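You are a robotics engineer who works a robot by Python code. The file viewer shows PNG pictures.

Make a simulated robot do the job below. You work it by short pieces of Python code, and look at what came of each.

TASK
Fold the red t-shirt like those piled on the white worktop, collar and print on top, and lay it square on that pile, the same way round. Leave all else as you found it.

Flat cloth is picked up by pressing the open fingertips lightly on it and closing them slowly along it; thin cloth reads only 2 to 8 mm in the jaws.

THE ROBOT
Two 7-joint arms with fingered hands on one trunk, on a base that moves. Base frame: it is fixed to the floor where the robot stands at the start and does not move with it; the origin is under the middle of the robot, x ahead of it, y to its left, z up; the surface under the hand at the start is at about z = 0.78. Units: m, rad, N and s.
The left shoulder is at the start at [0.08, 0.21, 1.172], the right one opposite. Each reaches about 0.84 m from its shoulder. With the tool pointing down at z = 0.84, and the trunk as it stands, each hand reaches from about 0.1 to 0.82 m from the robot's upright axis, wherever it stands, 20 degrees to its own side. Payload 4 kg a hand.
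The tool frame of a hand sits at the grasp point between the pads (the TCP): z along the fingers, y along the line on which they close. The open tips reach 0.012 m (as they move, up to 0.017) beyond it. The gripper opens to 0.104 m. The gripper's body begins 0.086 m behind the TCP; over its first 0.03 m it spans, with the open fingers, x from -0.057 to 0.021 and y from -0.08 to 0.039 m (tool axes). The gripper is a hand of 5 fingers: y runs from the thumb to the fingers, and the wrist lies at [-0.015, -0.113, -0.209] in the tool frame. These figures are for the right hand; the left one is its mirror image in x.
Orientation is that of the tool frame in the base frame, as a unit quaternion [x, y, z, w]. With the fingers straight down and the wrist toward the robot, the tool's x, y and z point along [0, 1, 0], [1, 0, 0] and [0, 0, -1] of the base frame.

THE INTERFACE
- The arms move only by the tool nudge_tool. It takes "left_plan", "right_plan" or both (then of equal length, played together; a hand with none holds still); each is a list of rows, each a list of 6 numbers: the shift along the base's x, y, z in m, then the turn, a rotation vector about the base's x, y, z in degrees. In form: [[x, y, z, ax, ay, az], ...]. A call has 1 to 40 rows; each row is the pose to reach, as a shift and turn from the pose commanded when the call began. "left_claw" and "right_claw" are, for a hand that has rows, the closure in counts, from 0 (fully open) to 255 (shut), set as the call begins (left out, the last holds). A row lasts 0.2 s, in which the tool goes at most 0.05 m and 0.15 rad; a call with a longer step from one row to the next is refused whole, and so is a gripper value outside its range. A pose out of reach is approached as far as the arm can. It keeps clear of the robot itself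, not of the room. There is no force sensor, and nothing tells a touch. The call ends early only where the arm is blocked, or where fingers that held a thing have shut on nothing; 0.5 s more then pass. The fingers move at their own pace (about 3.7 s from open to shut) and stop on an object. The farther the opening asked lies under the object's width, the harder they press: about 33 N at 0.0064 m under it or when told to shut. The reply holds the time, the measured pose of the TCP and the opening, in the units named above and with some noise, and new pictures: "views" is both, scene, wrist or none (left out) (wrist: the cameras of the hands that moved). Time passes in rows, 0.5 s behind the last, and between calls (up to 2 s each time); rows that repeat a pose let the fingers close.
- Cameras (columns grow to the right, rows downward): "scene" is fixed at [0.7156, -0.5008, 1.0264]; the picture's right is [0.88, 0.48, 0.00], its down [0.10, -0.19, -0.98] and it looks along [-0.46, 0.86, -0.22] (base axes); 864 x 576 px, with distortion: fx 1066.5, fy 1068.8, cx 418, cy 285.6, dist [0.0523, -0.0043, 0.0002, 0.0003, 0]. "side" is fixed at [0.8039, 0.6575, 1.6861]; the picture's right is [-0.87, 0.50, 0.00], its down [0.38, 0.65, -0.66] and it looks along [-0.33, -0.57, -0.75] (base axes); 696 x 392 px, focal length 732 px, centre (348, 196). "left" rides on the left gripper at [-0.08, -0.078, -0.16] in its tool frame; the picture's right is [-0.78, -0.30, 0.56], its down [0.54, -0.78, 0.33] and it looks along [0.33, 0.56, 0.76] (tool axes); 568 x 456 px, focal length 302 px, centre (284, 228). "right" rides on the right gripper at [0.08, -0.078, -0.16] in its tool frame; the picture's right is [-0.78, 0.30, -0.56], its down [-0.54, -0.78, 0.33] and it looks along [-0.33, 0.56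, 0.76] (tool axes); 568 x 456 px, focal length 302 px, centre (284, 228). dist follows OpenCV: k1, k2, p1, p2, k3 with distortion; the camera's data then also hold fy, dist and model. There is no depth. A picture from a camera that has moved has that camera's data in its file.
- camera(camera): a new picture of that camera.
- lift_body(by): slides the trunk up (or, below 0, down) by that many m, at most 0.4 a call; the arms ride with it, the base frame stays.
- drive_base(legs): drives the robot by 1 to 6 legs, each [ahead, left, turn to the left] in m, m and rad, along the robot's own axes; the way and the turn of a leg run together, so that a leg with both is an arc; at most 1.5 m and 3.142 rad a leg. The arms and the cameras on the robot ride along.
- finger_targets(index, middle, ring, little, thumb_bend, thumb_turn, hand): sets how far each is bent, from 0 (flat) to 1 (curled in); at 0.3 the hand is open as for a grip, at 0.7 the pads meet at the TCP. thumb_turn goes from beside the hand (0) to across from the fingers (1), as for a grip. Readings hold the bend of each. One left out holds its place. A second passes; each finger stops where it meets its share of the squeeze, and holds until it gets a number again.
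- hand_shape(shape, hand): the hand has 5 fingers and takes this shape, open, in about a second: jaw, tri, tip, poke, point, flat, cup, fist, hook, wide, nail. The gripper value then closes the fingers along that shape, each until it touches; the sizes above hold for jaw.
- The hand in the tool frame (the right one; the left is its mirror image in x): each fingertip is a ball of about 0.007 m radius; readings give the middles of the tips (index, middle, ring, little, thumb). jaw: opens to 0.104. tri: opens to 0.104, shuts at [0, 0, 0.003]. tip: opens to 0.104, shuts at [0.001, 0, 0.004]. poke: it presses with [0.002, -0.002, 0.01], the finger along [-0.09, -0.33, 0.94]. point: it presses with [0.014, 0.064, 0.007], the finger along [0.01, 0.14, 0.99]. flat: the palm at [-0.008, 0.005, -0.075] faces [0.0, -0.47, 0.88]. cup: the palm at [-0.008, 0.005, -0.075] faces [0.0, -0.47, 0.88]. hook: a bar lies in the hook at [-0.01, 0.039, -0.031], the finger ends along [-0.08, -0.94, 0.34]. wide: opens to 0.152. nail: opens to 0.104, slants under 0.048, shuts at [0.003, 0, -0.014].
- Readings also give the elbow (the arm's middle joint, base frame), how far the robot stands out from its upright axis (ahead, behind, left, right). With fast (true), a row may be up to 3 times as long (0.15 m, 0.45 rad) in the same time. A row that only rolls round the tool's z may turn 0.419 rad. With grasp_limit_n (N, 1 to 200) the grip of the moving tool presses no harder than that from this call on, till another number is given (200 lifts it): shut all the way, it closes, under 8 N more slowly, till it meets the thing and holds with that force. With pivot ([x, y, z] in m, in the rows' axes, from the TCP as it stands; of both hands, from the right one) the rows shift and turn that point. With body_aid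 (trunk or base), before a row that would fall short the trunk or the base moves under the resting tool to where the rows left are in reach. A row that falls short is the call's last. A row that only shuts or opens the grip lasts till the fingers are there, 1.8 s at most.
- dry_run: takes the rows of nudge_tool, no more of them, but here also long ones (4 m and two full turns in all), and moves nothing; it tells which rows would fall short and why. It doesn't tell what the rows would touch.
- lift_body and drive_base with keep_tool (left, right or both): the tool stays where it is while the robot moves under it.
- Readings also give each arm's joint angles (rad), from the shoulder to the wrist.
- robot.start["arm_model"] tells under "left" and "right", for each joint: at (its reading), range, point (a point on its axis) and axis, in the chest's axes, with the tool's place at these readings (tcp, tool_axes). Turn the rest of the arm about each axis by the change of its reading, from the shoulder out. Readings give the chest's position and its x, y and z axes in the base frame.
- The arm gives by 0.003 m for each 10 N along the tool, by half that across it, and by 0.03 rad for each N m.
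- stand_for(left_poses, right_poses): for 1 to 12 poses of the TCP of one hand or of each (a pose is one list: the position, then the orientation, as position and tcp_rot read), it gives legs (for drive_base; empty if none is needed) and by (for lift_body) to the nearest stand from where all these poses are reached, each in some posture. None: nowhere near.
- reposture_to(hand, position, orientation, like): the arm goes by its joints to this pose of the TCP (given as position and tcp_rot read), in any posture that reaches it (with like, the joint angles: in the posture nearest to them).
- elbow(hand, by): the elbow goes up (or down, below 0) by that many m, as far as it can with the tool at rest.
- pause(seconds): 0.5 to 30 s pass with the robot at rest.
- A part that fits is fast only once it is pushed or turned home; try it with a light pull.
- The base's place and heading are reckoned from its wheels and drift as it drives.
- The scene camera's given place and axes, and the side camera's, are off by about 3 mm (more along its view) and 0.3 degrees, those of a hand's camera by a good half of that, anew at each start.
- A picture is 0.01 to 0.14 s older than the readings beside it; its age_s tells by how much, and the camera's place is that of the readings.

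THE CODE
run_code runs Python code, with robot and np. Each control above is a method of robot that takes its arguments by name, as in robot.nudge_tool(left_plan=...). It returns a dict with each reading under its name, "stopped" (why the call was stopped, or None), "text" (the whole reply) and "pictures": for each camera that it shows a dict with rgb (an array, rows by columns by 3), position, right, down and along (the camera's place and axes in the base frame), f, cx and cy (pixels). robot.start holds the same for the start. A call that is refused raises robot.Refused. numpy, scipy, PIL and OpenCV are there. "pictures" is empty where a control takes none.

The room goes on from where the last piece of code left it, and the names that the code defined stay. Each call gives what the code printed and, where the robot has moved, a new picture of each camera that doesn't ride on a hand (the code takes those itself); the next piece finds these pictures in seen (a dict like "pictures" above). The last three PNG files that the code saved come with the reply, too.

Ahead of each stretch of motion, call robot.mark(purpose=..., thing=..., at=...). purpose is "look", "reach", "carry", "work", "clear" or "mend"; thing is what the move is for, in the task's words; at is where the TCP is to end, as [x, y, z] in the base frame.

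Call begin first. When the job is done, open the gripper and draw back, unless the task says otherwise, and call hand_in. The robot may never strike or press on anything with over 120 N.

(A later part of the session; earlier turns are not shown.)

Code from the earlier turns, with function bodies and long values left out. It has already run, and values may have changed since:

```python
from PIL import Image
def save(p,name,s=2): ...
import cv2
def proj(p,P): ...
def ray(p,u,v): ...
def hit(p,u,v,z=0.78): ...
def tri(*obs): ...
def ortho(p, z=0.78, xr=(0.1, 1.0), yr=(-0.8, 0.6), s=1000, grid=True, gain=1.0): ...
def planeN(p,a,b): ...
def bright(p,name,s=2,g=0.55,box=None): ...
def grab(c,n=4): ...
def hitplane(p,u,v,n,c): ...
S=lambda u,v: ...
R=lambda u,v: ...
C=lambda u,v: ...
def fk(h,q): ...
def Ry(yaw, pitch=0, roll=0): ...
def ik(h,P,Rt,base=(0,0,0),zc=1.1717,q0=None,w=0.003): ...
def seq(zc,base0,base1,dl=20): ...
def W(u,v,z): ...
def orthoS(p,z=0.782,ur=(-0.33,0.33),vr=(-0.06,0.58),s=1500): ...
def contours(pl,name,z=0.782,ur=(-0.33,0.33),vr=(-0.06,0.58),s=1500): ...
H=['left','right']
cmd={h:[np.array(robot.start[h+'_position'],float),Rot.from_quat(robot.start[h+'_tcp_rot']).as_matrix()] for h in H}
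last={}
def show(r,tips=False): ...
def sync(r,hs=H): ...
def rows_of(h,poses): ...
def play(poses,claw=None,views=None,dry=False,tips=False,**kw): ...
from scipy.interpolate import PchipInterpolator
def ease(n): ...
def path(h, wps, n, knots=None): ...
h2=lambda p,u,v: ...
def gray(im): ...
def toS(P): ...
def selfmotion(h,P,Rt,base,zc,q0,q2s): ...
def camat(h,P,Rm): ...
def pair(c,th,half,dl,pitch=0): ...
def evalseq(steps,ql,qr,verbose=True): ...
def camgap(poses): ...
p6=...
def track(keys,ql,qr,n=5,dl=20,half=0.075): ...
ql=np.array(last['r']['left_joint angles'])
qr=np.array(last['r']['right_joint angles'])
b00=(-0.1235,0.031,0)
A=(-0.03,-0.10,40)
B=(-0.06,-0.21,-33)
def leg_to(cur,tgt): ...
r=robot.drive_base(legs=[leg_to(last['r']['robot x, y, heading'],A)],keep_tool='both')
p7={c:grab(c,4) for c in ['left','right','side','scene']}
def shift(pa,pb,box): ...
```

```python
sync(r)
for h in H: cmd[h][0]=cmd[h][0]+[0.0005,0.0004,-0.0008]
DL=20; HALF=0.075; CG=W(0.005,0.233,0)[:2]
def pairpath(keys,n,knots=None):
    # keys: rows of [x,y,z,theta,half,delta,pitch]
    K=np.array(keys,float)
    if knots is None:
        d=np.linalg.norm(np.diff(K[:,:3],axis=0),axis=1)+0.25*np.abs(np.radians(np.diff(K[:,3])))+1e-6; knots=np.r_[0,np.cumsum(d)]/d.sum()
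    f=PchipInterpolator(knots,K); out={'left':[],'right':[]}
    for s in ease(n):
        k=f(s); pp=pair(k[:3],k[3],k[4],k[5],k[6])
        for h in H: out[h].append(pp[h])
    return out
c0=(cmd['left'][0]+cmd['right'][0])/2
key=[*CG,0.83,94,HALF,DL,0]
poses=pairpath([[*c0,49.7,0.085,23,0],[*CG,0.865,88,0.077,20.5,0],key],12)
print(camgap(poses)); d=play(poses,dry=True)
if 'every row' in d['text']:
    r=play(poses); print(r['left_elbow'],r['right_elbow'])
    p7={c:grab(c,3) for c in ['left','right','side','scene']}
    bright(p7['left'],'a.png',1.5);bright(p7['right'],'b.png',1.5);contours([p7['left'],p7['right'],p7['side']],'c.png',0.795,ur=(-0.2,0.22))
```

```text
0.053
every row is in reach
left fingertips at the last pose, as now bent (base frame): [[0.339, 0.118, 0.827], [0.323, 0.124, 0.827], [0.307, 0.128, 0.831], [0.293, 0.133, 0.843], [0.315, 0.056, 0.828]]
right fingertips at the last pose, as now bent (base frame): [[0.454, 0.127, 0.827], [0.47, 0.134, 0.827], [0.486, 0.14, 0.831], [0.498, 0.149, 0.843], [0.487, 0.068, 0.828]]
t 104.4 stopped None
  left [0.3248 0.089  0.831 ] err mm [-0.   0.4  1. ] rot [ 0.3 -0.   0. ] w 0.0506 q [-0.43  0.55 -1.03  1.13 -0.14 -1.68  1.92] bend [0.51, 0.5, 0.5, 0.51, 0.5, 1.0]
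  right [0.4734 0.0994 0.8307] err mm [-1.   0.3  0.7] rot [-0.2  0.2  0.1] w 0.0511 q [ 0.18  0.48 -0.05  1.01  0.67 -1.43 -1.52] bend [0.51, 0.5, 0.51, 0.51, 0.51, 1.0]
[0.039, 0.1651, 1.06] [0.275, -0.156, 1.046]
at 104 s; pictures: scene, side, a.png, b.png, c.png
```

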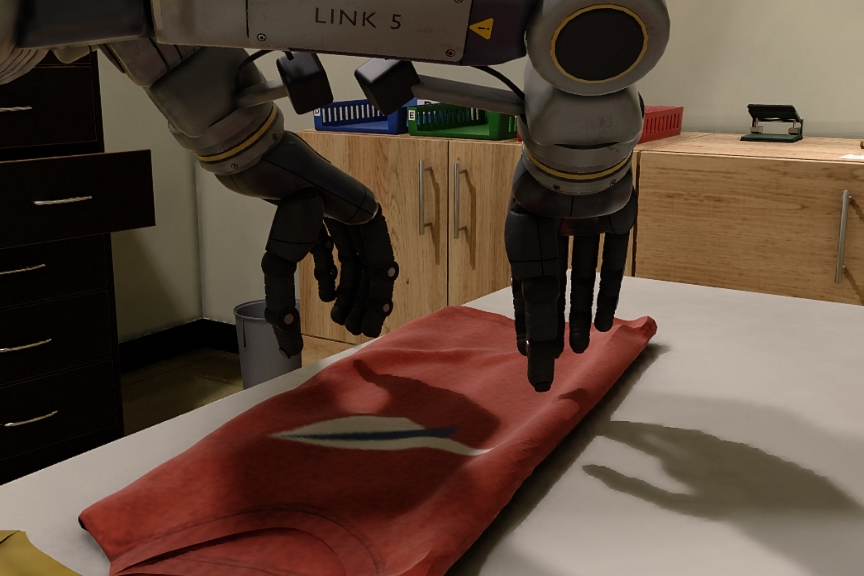

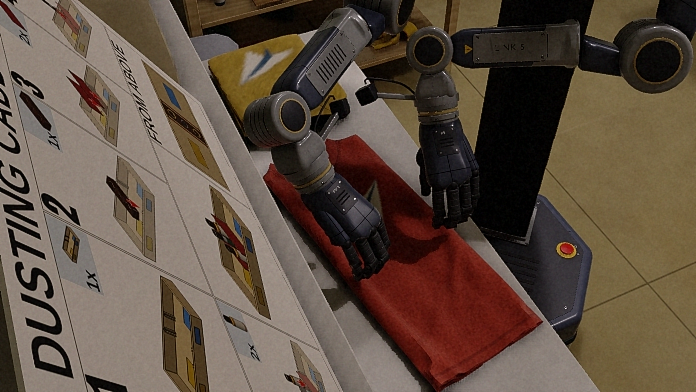

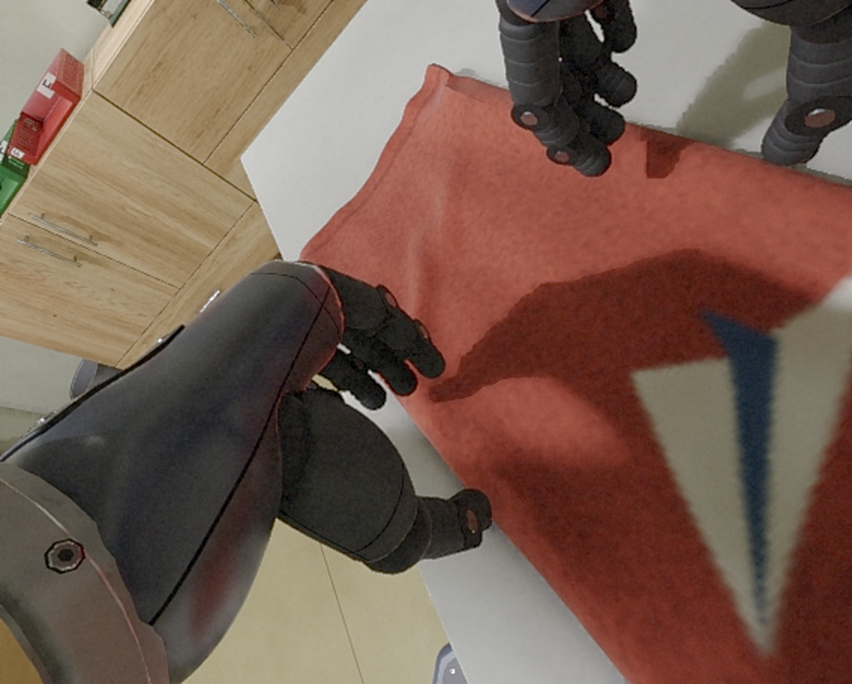

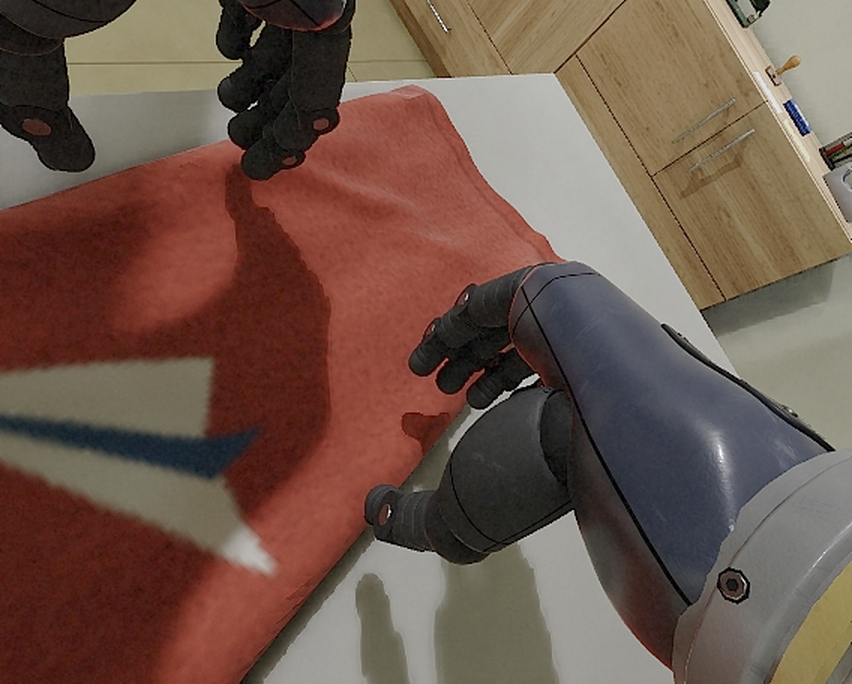

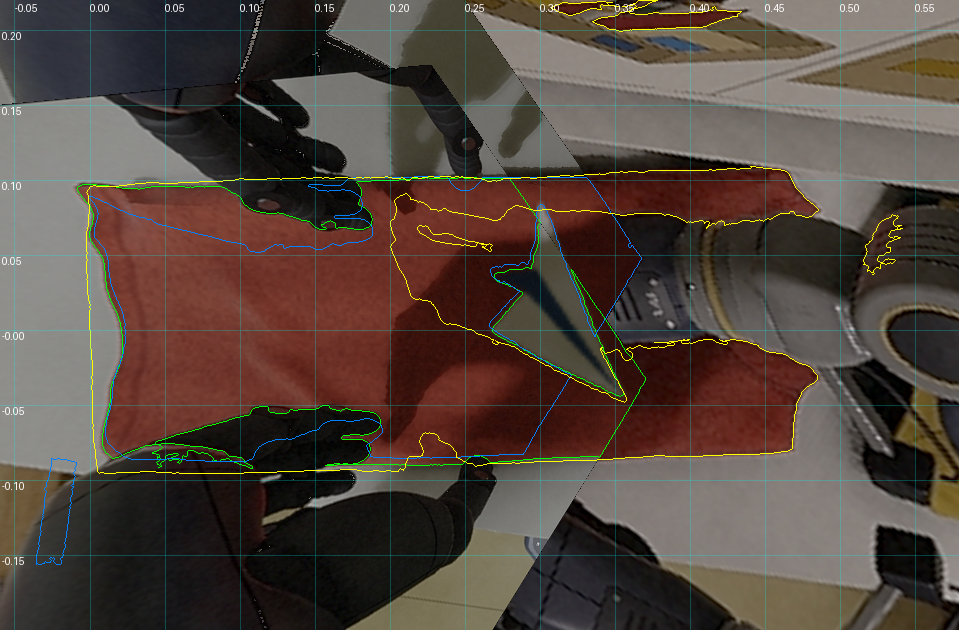

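```python
DL=21; HALF=0.0725; CG=W(0.007,0.233,0)[:2]
def pk(key): return pair(key[:3],*key[3:])
seqz=[pk([*CG,z,94,HALF,DL,0]) for z in (0.818,0.807,0.799,0.794,0.7915)]
poses={h:[s[h] for s in seqz] for h in H}
print(camgap(poses))
r=play(poses,views='wrist',tips=True)
bright(r['pictures']['left'],'a.png',1.5);bright(r['pictures']['right'],'b.png',1.5)
```

```text
0.052
t 105.9 stopped None
  left [0.3292 0.0893 0.7945] err mm [-0.1  0.4  3. ] rot [ 0.5 -0.1 -0. ] w 0.0508 q [-0.48  0.55 -1.02  0.98 -0.14 -1.55  1.96] bend [0.51, 0.5, 0.5, 0.51, 0.5, 1.0]
     tips [[-0.0065, 0.0319, 0.0047], [0.0113, 0.0332, 0.0048], [0.0273, 0.0336, 0.0], [0.042, 0.0343, -0.0116], [-0.0001, -0.0342, 0.0027]]
  right [0.4731 0.0997 0.795 ] err mm [-0.8  0.7  3.5] rot [ 0.1 -0.1  0.1] w 0.0511 q [ 0.18  0.49 -0.04  0.87  0.69 -1.33 -1.62] bend [0.51, 0.51, 0.51, 0.51, 0.51, 1.0]
     tips [[0.0059, 0.0318, 0.0042], [-0.0109, 0.0327, 0.0035], [-0.0289, 0.032, -0.0008], [-0.0426, 0.0344, -0.0121], [0.0006, -0.0342, 0.0027]]
at 106 s; pictures: scene, side, a.png, b.png
```

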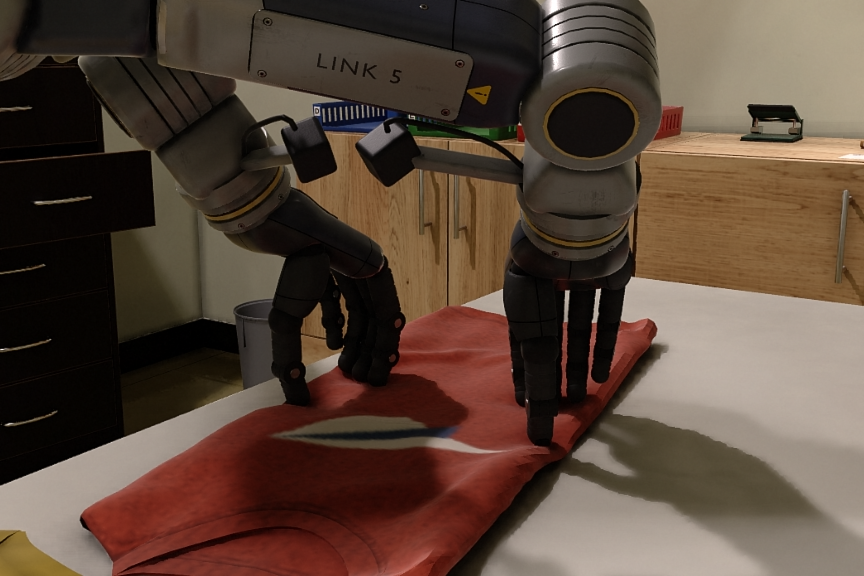

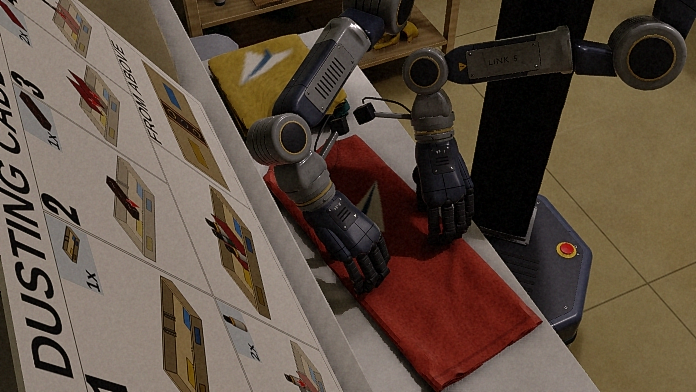

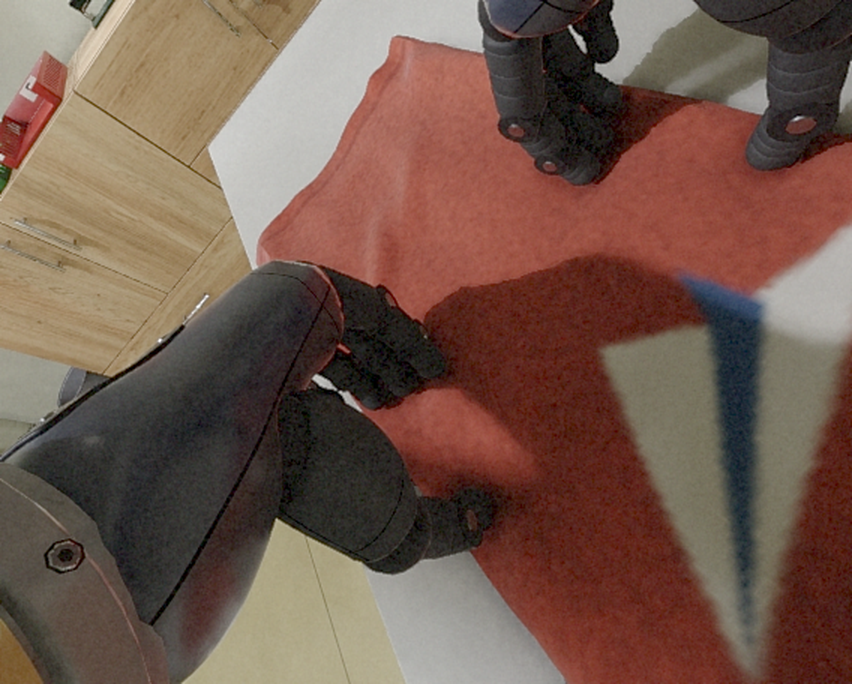

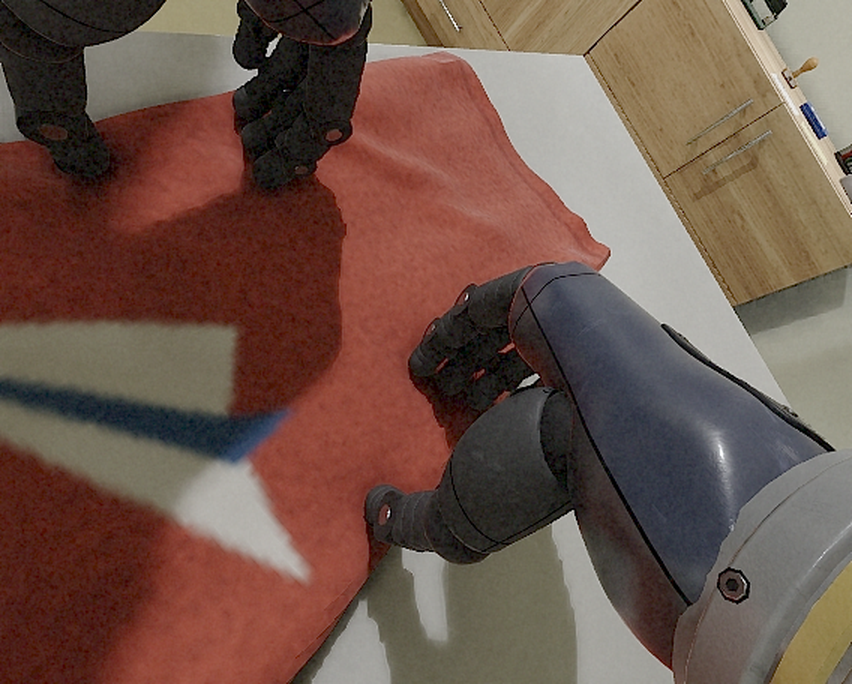

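```python
r=play({h:[(cmd[h][0],cmd[h][1])]*2 for h in H},claw=255,views='wrist',tips=True)
bright(r['pictures']['left'],'a.png',1.5);bright(r['pictures']['right'],'b.png',1.5)
key=[*CG,0.7915,94,HALF,DL,0]
d=play(pairpath([key,[*CG,0.88,94,HALF,DL,0],[*CG,1.06,94,HALF,DL,0]],14),dry=True)
```

```text
t 109.1 stopped None
  left [0.3301 0.0897 0.7952] err mm [0.8 0.8 3.7] rot [ 0.4 -0.3 -0. ] w 0.0 q [-0.48  0.55 -1.02  0.98 -0.14 -1.55  1.96] bend [0.69, 0.7, 0.72, 0.72, 0.69, 1.0]
     tips [[-0.0063, 0.0064, 0.0052], [0.0063, 0.0056, 0.0057], [0.0267, -0.0005, -0.0007], [0.043, 0.0004, -0.0118], [-0.0013, -0.0119, 0.0024]]
  right [0.4726 0.1004 0.7961] err mm [-1.3  1.4  4.6] rot [ 0.2 -0.1  0.2] w 0.0 q [ 0.18  0.5  -0.05  0.87  0.69 -1.34 -1.61] bend [0.67, 0.7, 0.72, 0.72, 0.7, 1.0]
     tips [[0.0058, 0.0054, 0.0049], [-0.01, 0.0056, 0.0051], [-0.0275, 0.0013, -0.0009], [-0.0413, 0.0013, -0.0123], [-0.0003, -0.0109, 0.0035]]
every row is in reach
left fingertips at the last pose, as now bent (base frame): [[0.336, 0.093, 1.056], [0.325, 0.097, 1.056], [0.303, 0.097, 1.061], [0.288, 0.103, 1.073], [0.326, 0.079, 1.058]]
right fingertips at the last pose, as now bent (base frame): [[0.464, 0.102, 1.056], [0.478, 0.108, 1.056], [0.498, 0.112, 1.061], [0.51, 0.119, 1.073], [0.477, 0.089, 1.057]]
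at 110 s; pictures: scene, side, a.png, b.png
```

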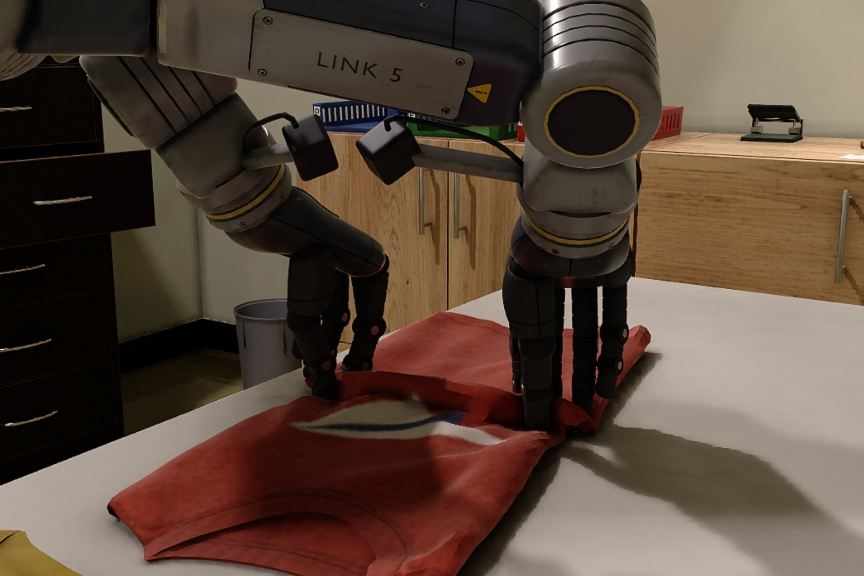

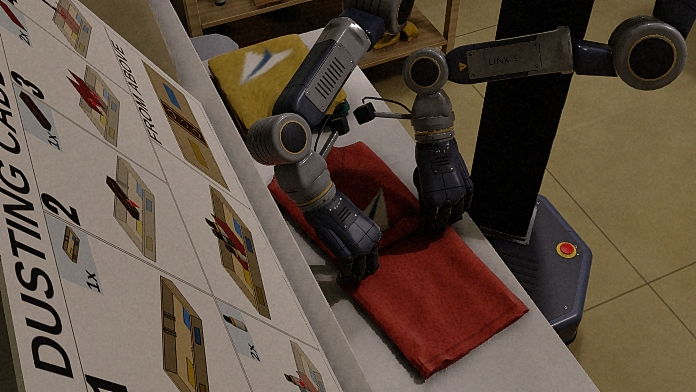

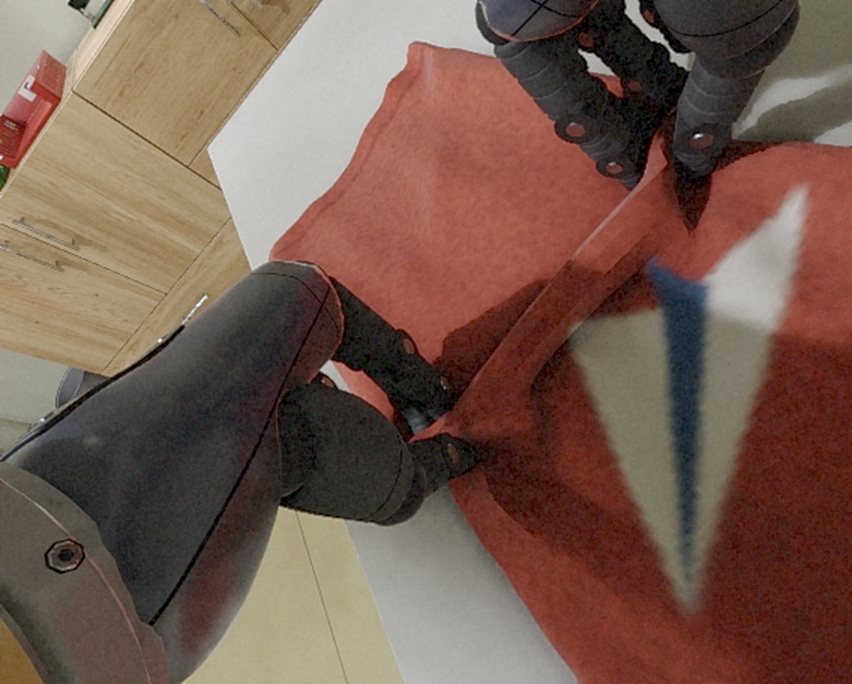

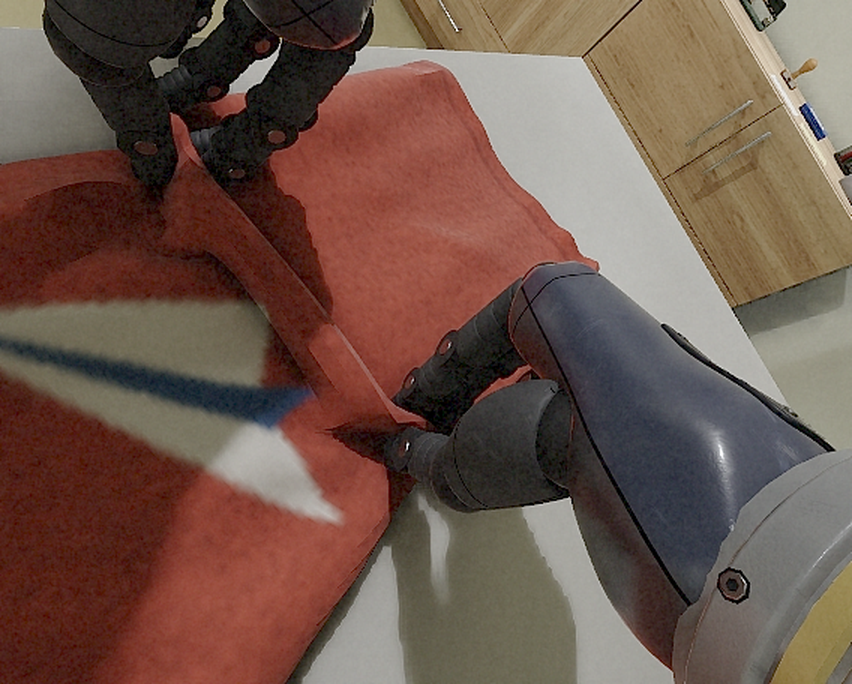

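```python
robot.mark(purpose='carry',thing='red t-shirt, hanging in half, to the pile',at=[0.31,-0.43,0.845])
k1=[CG[0]-0.03,CG[1],0.92,94,HALF+0.001,DL,0]
poses=pairpath([key,[CG[0]-0.008,CG[1],0.83,94,HALF,DL,0],k1],10)
r=play(poses); key=k1; print(r['left_elbow'],r['right_elbow'])
p3={c:grab(c,3) for c in ['left','right','side','scene']}
bright(p3['left'],'a.png',1.5);bright(p3['side'],'b.png',3.5,box=(250,90,570,392),g=0.5);bright(p3['scene'],'c.png',1.5,g=0.5)
```

```text
t 112.7 stopped None
  left [0.2985 0.09   0.9214] err mm [0.2 1.2 1.4] rot [ 0.3 -0.1 -0. ] w 0.0 q [-0.33  0.54 -1.04  1.48 -0.18 -1.96  1.78] bend [0.69, 0.69, 0.72, 0.72, 0.69, 1.0]
  right [0.4432 0.0995 0.921 ] err mm [-1.7  0.5  1. ] rot [ 0.  -0.1  0.1] w 0.0 q [ 0.16  0.44 -0.06  1.37  0.67 -1.67 -1.31] bend [0.67, 0.69, 0.72, 0.72, 0.7, 1.0]
[0.03, 0.177, 1.058] [0.265, -0.159, 1.041]
at 113 s; pictures: scene, side, a.png, b.png, c.png
```

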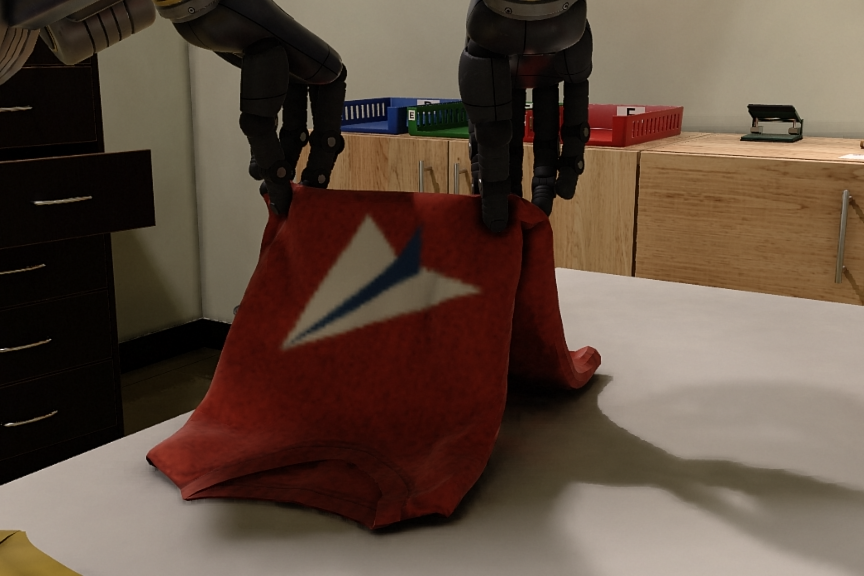

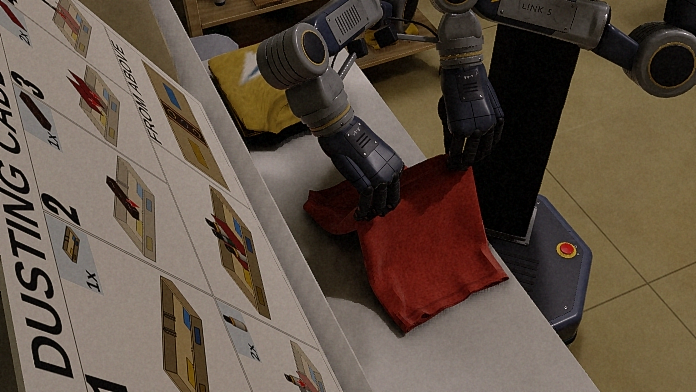

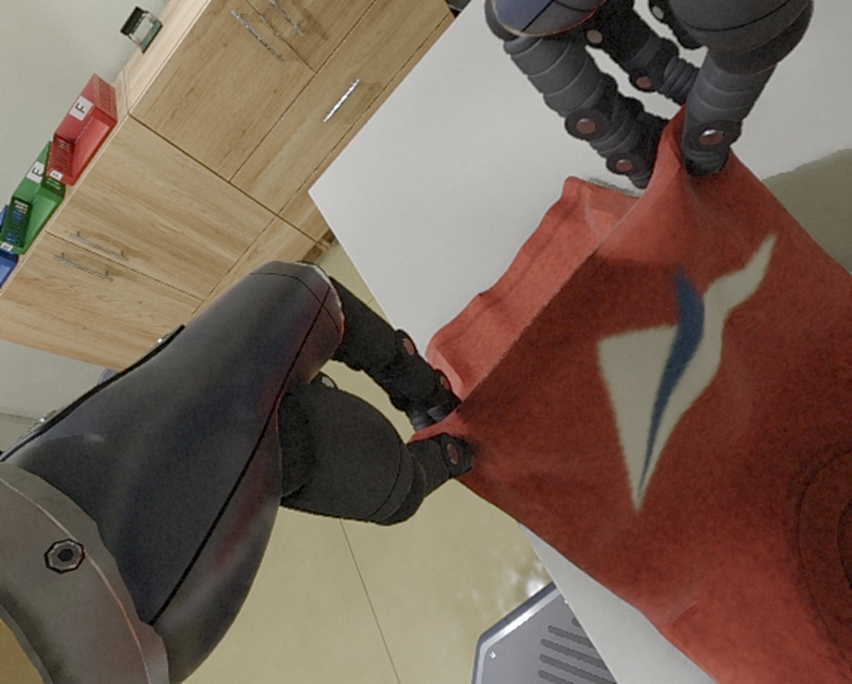

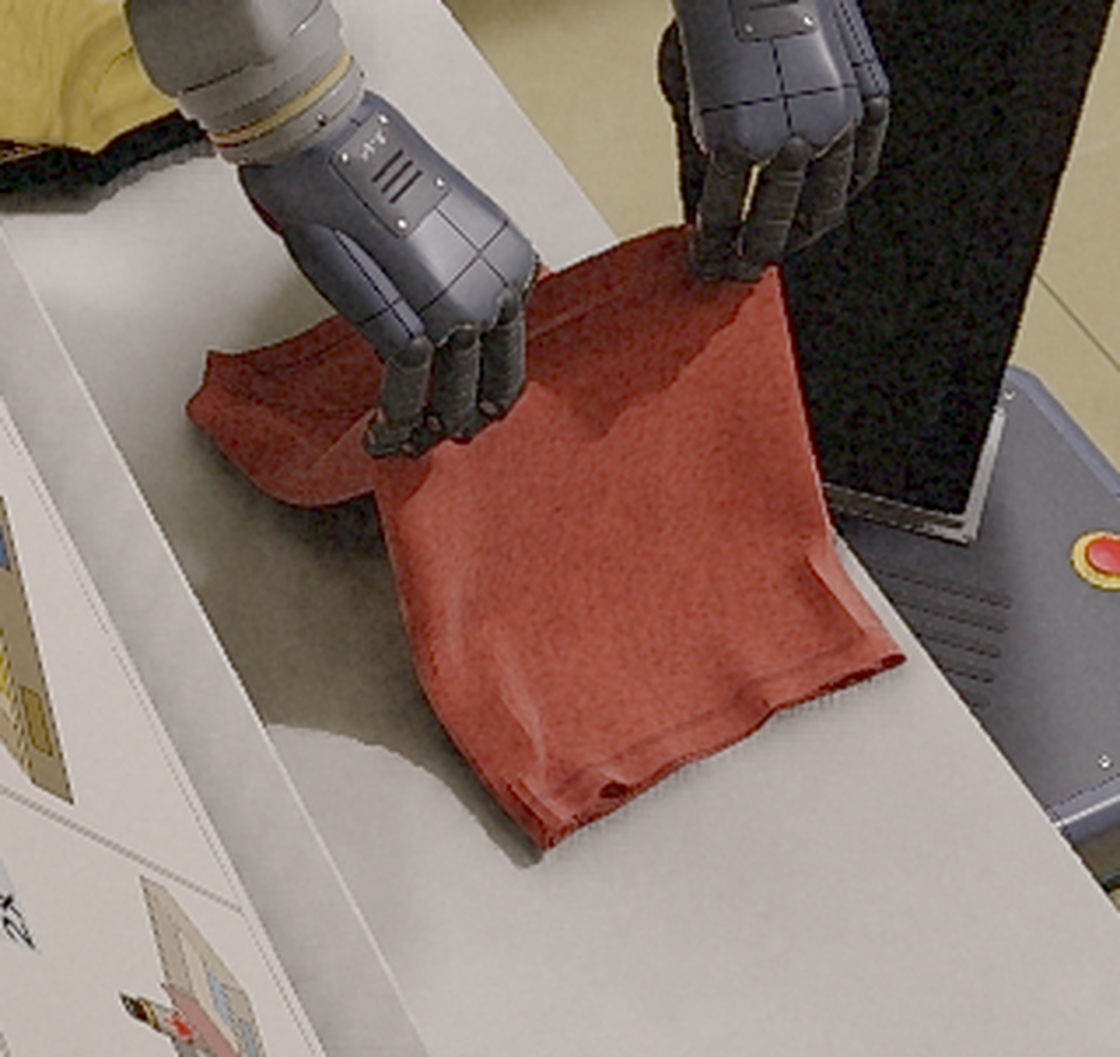

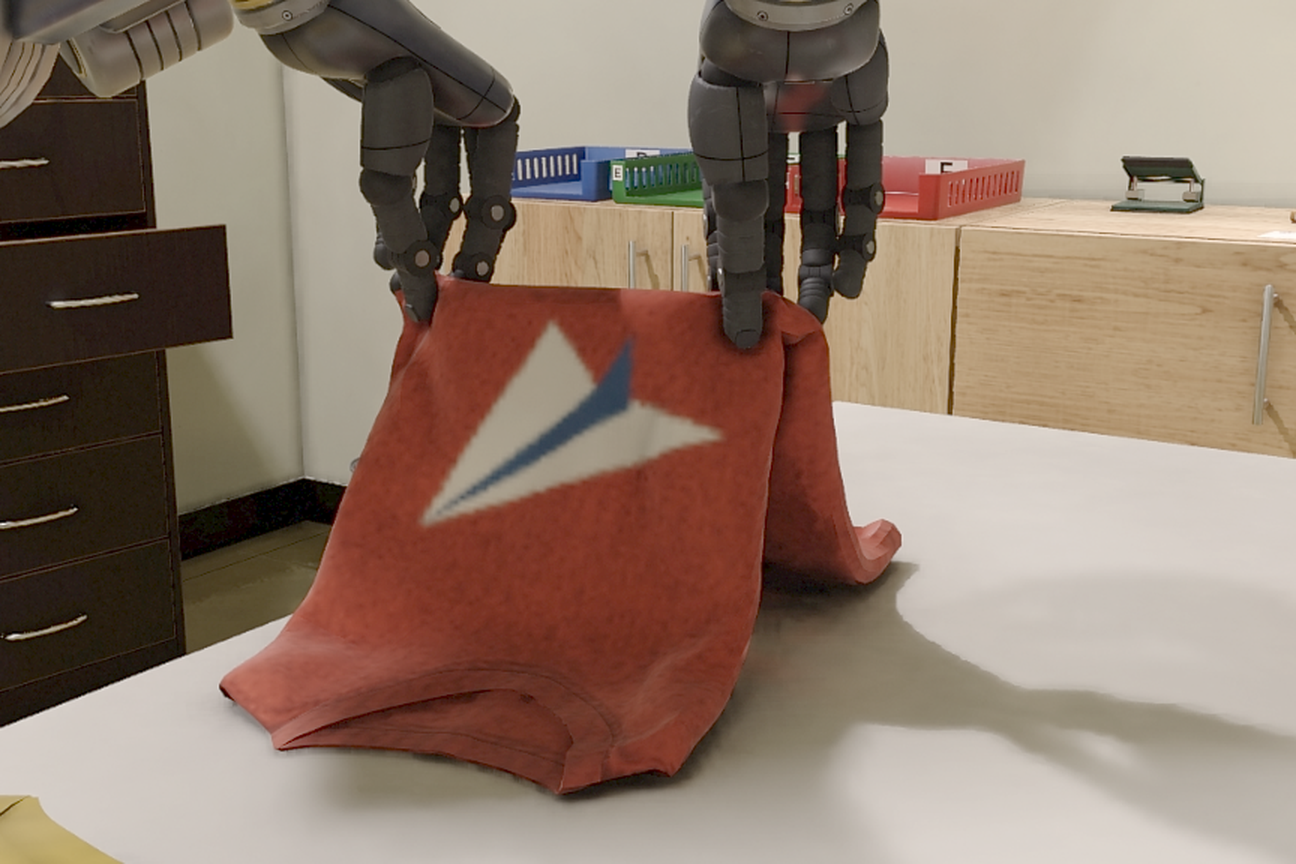

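```python
r=robot.lift_body(by=0.125)
for h in H: cmd[h][0]=cmd[h][0]+[0,0,0.125]
show(r); print(r['chest position'])
key[2]+=0.125
p3={c:grab(c,3) for c in ['left','right','side','scene']}
bright(p3['left'],'a.png',1.5);bright(p3['side'],'b.png',3.5,box=(250,50,570,352),g=0.5);bright(p3['scene'],'c.png',1.5,g=0.5)
```

```text
t 115.0 stopped None
  left [0.2981 0.0897 1.0454] err mm [-0.2  0.9  0.4] rot [ 0.4  0.1 -0. ] w 0.0 q [-0.32  0.54 -1.05  1.48 -0.18 -1.96  1.79] bend [0.69, 0.69, 0.72, 0.72, 0.69, 1.0]
  right [0.4433 0.0987 1.0451] err mm [-1.6 -0.3  0.1] rot [0.  0.  0.1] w 0.0 q [ 0.16  0.44 -0.06  1.37  0.66 -1.66 -1.31] bend [0.67, 0.69, 0.72, 0.72, 0.7, 1.0]
[-0.023, -0.1016, 1.4465]
at 117 s; pictures: scene, side, a.png, b.png, c.png
```

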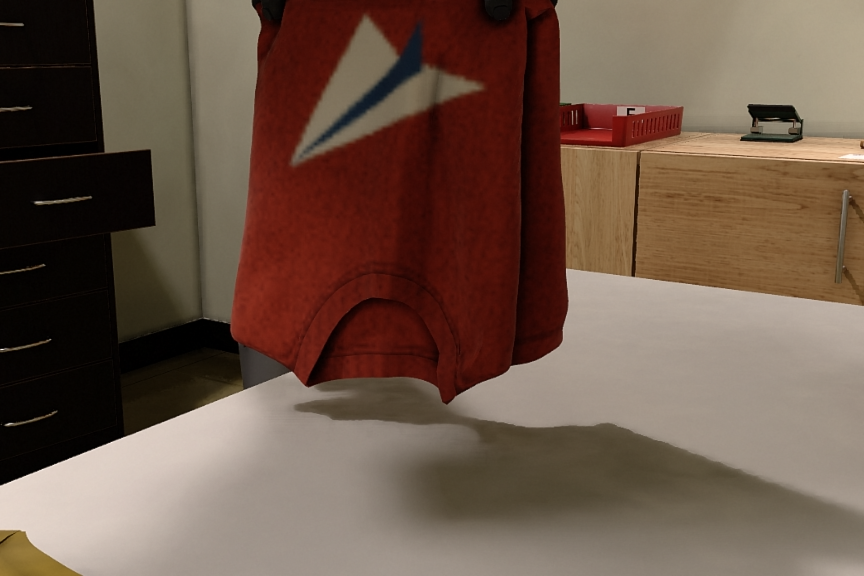

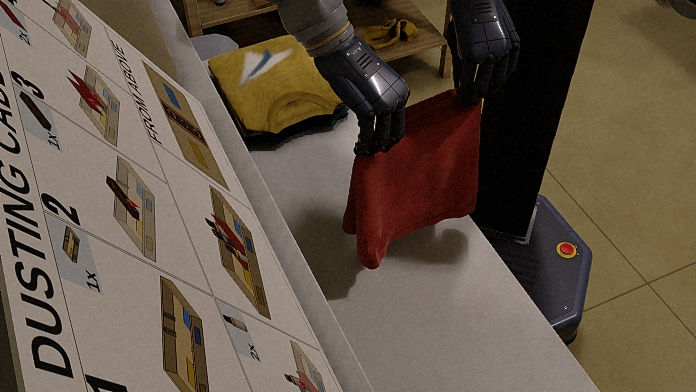

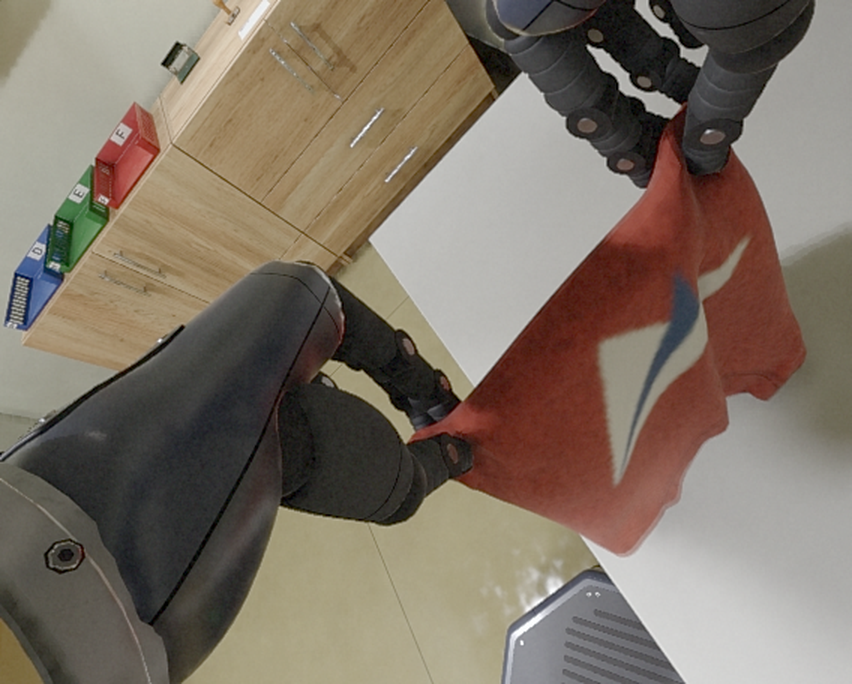

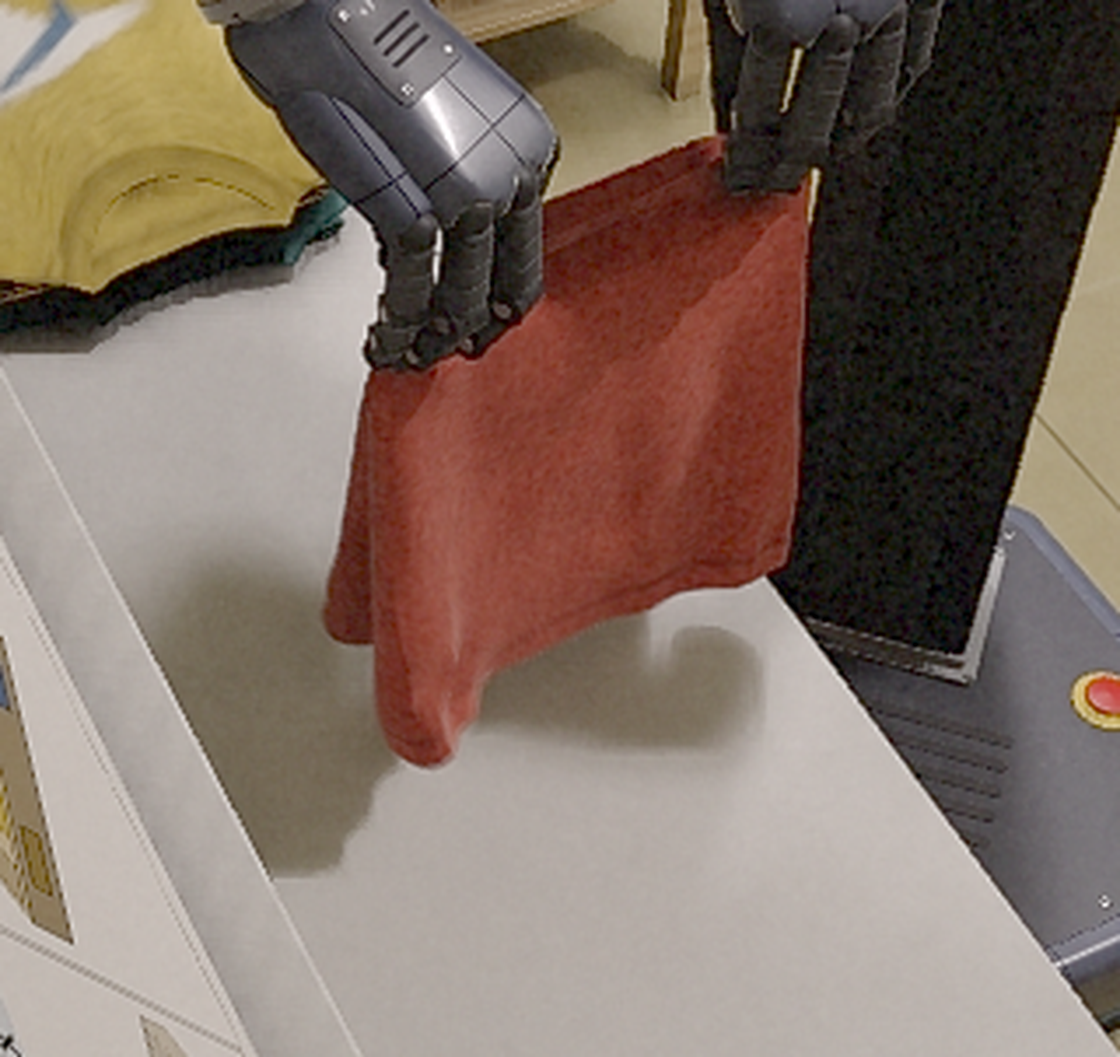

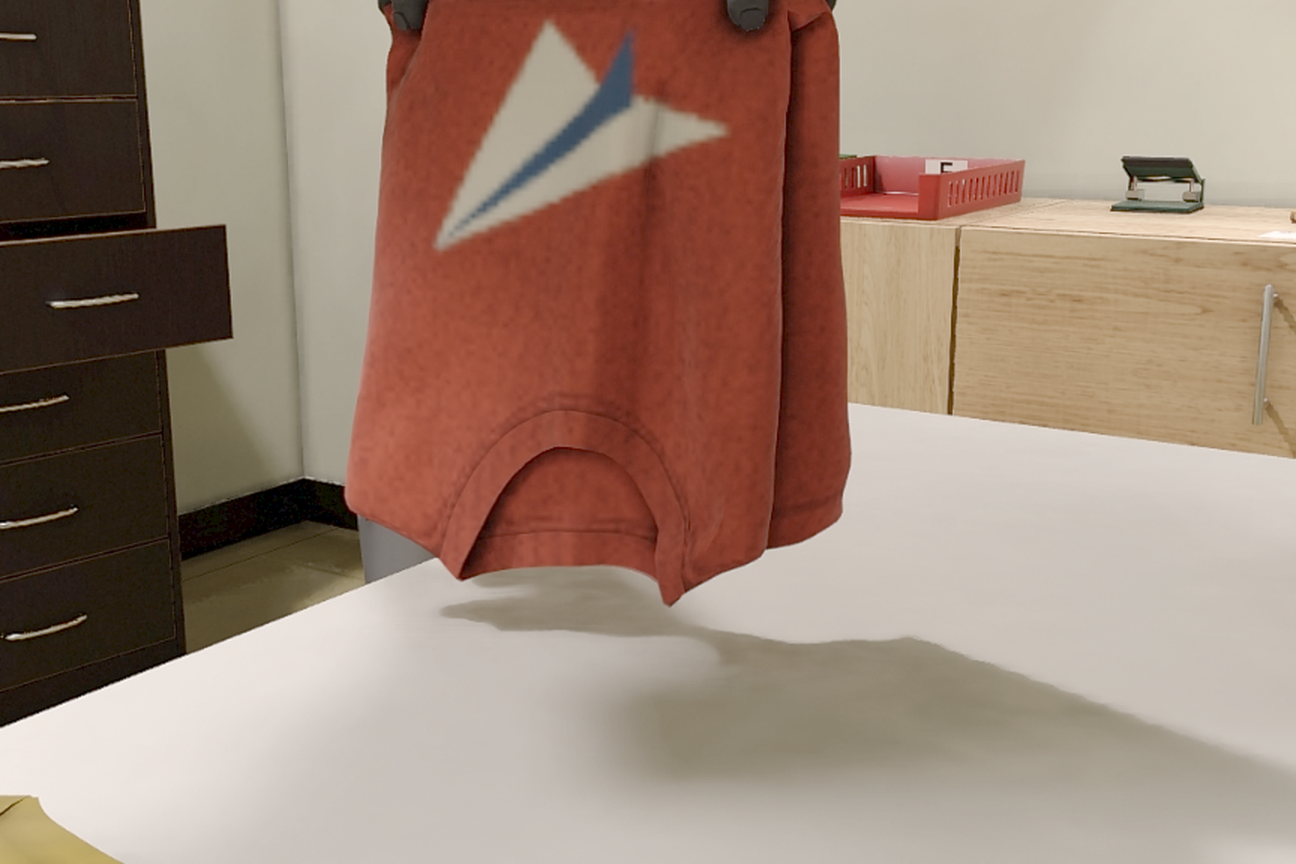

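```python
ql=np.array(last['r']['left_joint angles']);qr=np.array(last['r']['right_joint angles'])
Ac=(-0.0235,-0.103,39.7)
for B in [(-0.06,-0.21,-33),(-0.05,-0.21,-40)]:
  print(B)
  track([(key[:3],94,Ac,1.446),((0.41,-0.07,1.08),0,Ac,1.446),((0.41,-0.07,1.08),0,B,1.446),((0.39,-0.16,1.07),-92.5,B,1.446),((0.39,-0.16,1.07),-92.5,B,1.40),((0.39,-0.3,0.95),-92.5,B,1.40),((0.388,-0.44,0.845),-92.5,B,1.38)],ql,qr,dl=21,half=0.0735)
k2=[0.41,-0.07,1.08,0,HALF+0.001,DL,0]
poses=pairpath([key,[0.372,0.06,1.065,70,HALF+0.001,DL,0],k2],26)
print(camgap(poses)); d=play(poses,dry=True)
```

```text
(-0.06, -0.21, -33)
  -> [ 0.41 -0.07  1.08] 0 m 0.29 0.27 e 0.000 0.000 p 0.48 [-0.5  0.6 -0.6  1.4  0.3 -1.2 -0. ] [ 0.6 -0.4 -0.   2.3  0.2 -1.2 -0.2]
  -> [ 0.41 -0.07  1.08] 0 m 0.42 0.43 e 0.000 0.000 p 0.33 [ 0.7 -0.   0.5  2.   0.5 -1.6 -0.8] [-0.7  0.8 -0.7  1.   0.3 -1.1  0.4]
  -> [ 0.39 -0.16  1.07] -92.5 m 0.15 0.18 e 0.000 0.000 p 0.53 [ 1.3  0.9 -1.4  1.4  1.5 -1.5 -1.5] [-1.4  0.9  0.2  0.6 -0.7 -1.8  1.9]
  -> [ 0.39 -0.16  1.07] -92.5 m 0.50 0.20 e 0.000 0.000 p 0.53 [ 1.4  1.1 -1.5  1.5  1.8 -1.4 -1.4] [-1.6  1.1  0.8  0.7 -1.3 -1.8  1.7]
  -> [ 0.39 -0.3   0.95] -92.5 m 0.57 0.25 e 0.000 0.000 p 0.54 [ 0.9  0.8 -1.4  1.1  1.5 -1.2 -1.4] [-1.3  0.6  0.4  1.  -0.8 -1.6  1.7]
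  -> [ 0.39 -0.44  0.84] -92.5 m 0.33 0.40 e 0.000 0.000 p 0.55 [ 0.1  0.8 -0.8  0.4  1.4 -1.  -1.6] [-1.   0.4  0.2  1.  -0.7 -1.3  1.6]
(-0.05, -0.21, -40)
  -> [ 0.41 -0.07  1.08] 0 m 0.29 0.27 e 0.000 0.000 p 0.48 [-0.5  0.6 -0.6  1.4  0.3 -1.2 -0. ] [ 0.6 -0.4 -0.   2.3  0.2 -1.2 -0.2]
  -> [ 0.41 -0.07  1.08] 0 m 0.38 0.44 e 0.000 0.000 p 0.33 [ 0.7 -0.1  0.8  2.   0.6 -1.6 -0.9] [-0.8  0.9 -0.8  1.   0.3 -1.1  0.4]
  -> [ 0.39 -0.16  1.07] -92.5 m 0.04 0.15 e 0.000 0.000 p 0.53 [ 1.6  0.7 -1.3  1.5  1.4 -1.7 -1.5] [-1.3  1.  -0.4  0.6 -0.2 -1.9  2. ]
  -> [ 0.39 -0.16  1.07] -92.5 m 0.25 0.12 e 0.000 0.000 p 0.53 [ 1.6  1.2 -1.6  1.6  1.8 -1.4 -1.4] [-1.6  1.   0.3  0.7 -0.9 -1.9  1.8]
  -> [ 0.39 -0.3   0.95] -92.5 m 0.32 0.19 e 0.000 0.000 p 0.54 [ 1.2  0.8 -1.4  1.3  1.4 -1.2 -1.4] [-1.3  0.6  0.2  1.  -0.7 -1.7  1.7]
  -> [ 0.39 -0.44  0.84] -92.5 m 0.62 0.40 e 0.000 0.000 p 0.55 [ 0.5  0.7 -1.   0.7  1.4 -1.  -1.5] [-1.   0.4  0.1  0.9 -0.7 -1.3  1.6]
0.054
every row is in reach
left fingertips at the last pose, as now bent (base frame): [[0.413, -0.004, 1.076], [0.418, 0.007, 1.076], [0.419, 0.029, 1.081], [0.426, 0.044, 1.093], [0.399, 0.007, 1.078]]
right fingertips at the last pose, as now bent (base frame): [[0.412, -0.135, 1.076], [0.418, -0.149, 1.076], [0.42, -0.169, 1.081], [0.426, -0.182, 1.093], [0.399, -0.147, 1.077]]
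at 117 s; pictures: scene, side
```

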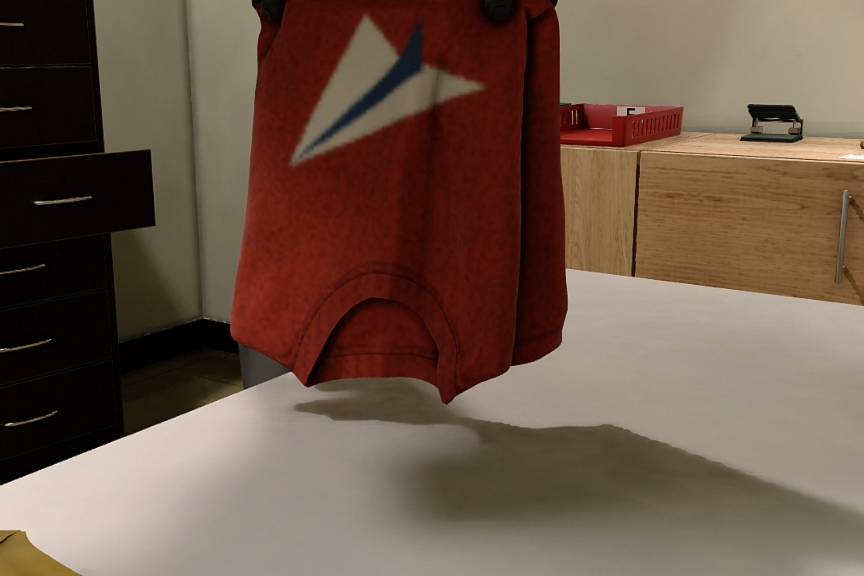

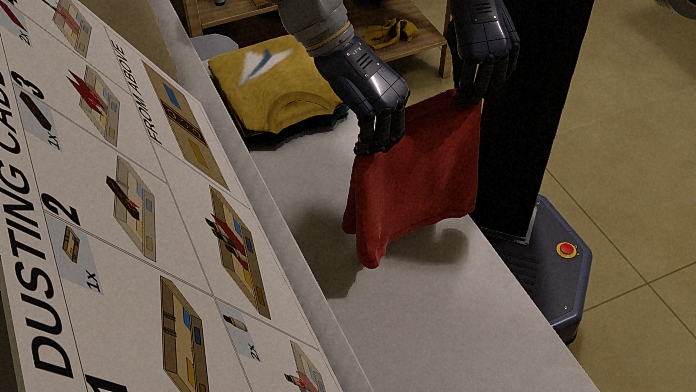

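```python
r=play(poses); key=k2; print(r['left_elbow'],r['right_elbow'],r['chest position'])
p3={c:grab(c,3) for c in ['left','right','side','scene']}
bright(p3['right'],'a.png',1.5);bright(p3['side'],'b.png',3.5,box=(180,0,500,252),g=0.5);bright(p3['scene'],'c.png',1.5,g=0.5)
```

```text
t 122.7 stopped None
  left [0.4088 0.003  1.0802] err mm [-1.2 -0.5  0.2] rot [0.  0.2 0.1] w 0.0 q [-0.12  0.85 -1.24  1.38  0.61 -1.06  0.31] bend [0.68, 0.69, 0.72, 0.72, 0.69, 0.99]
  right [ 0.4096 -0.1427  1.0809] err mm [-0.4  0.8  0.9] rot [ 0.2 -0.1  0.3] w 0.0 q [ 0.43 -0.43  0.11  2.3   0.18 -1.23 -0.2 ] bend [0.68, 0.66, 0.72, 0.72, 0.7, 1.0]
[0.077, 0.245, 1.243] [0.03, -0.248, 1.183] [-0.0233, -0.1022, 1.4465]
at 123 s; pictures: scene, side, a.png, b.png, c.png
```

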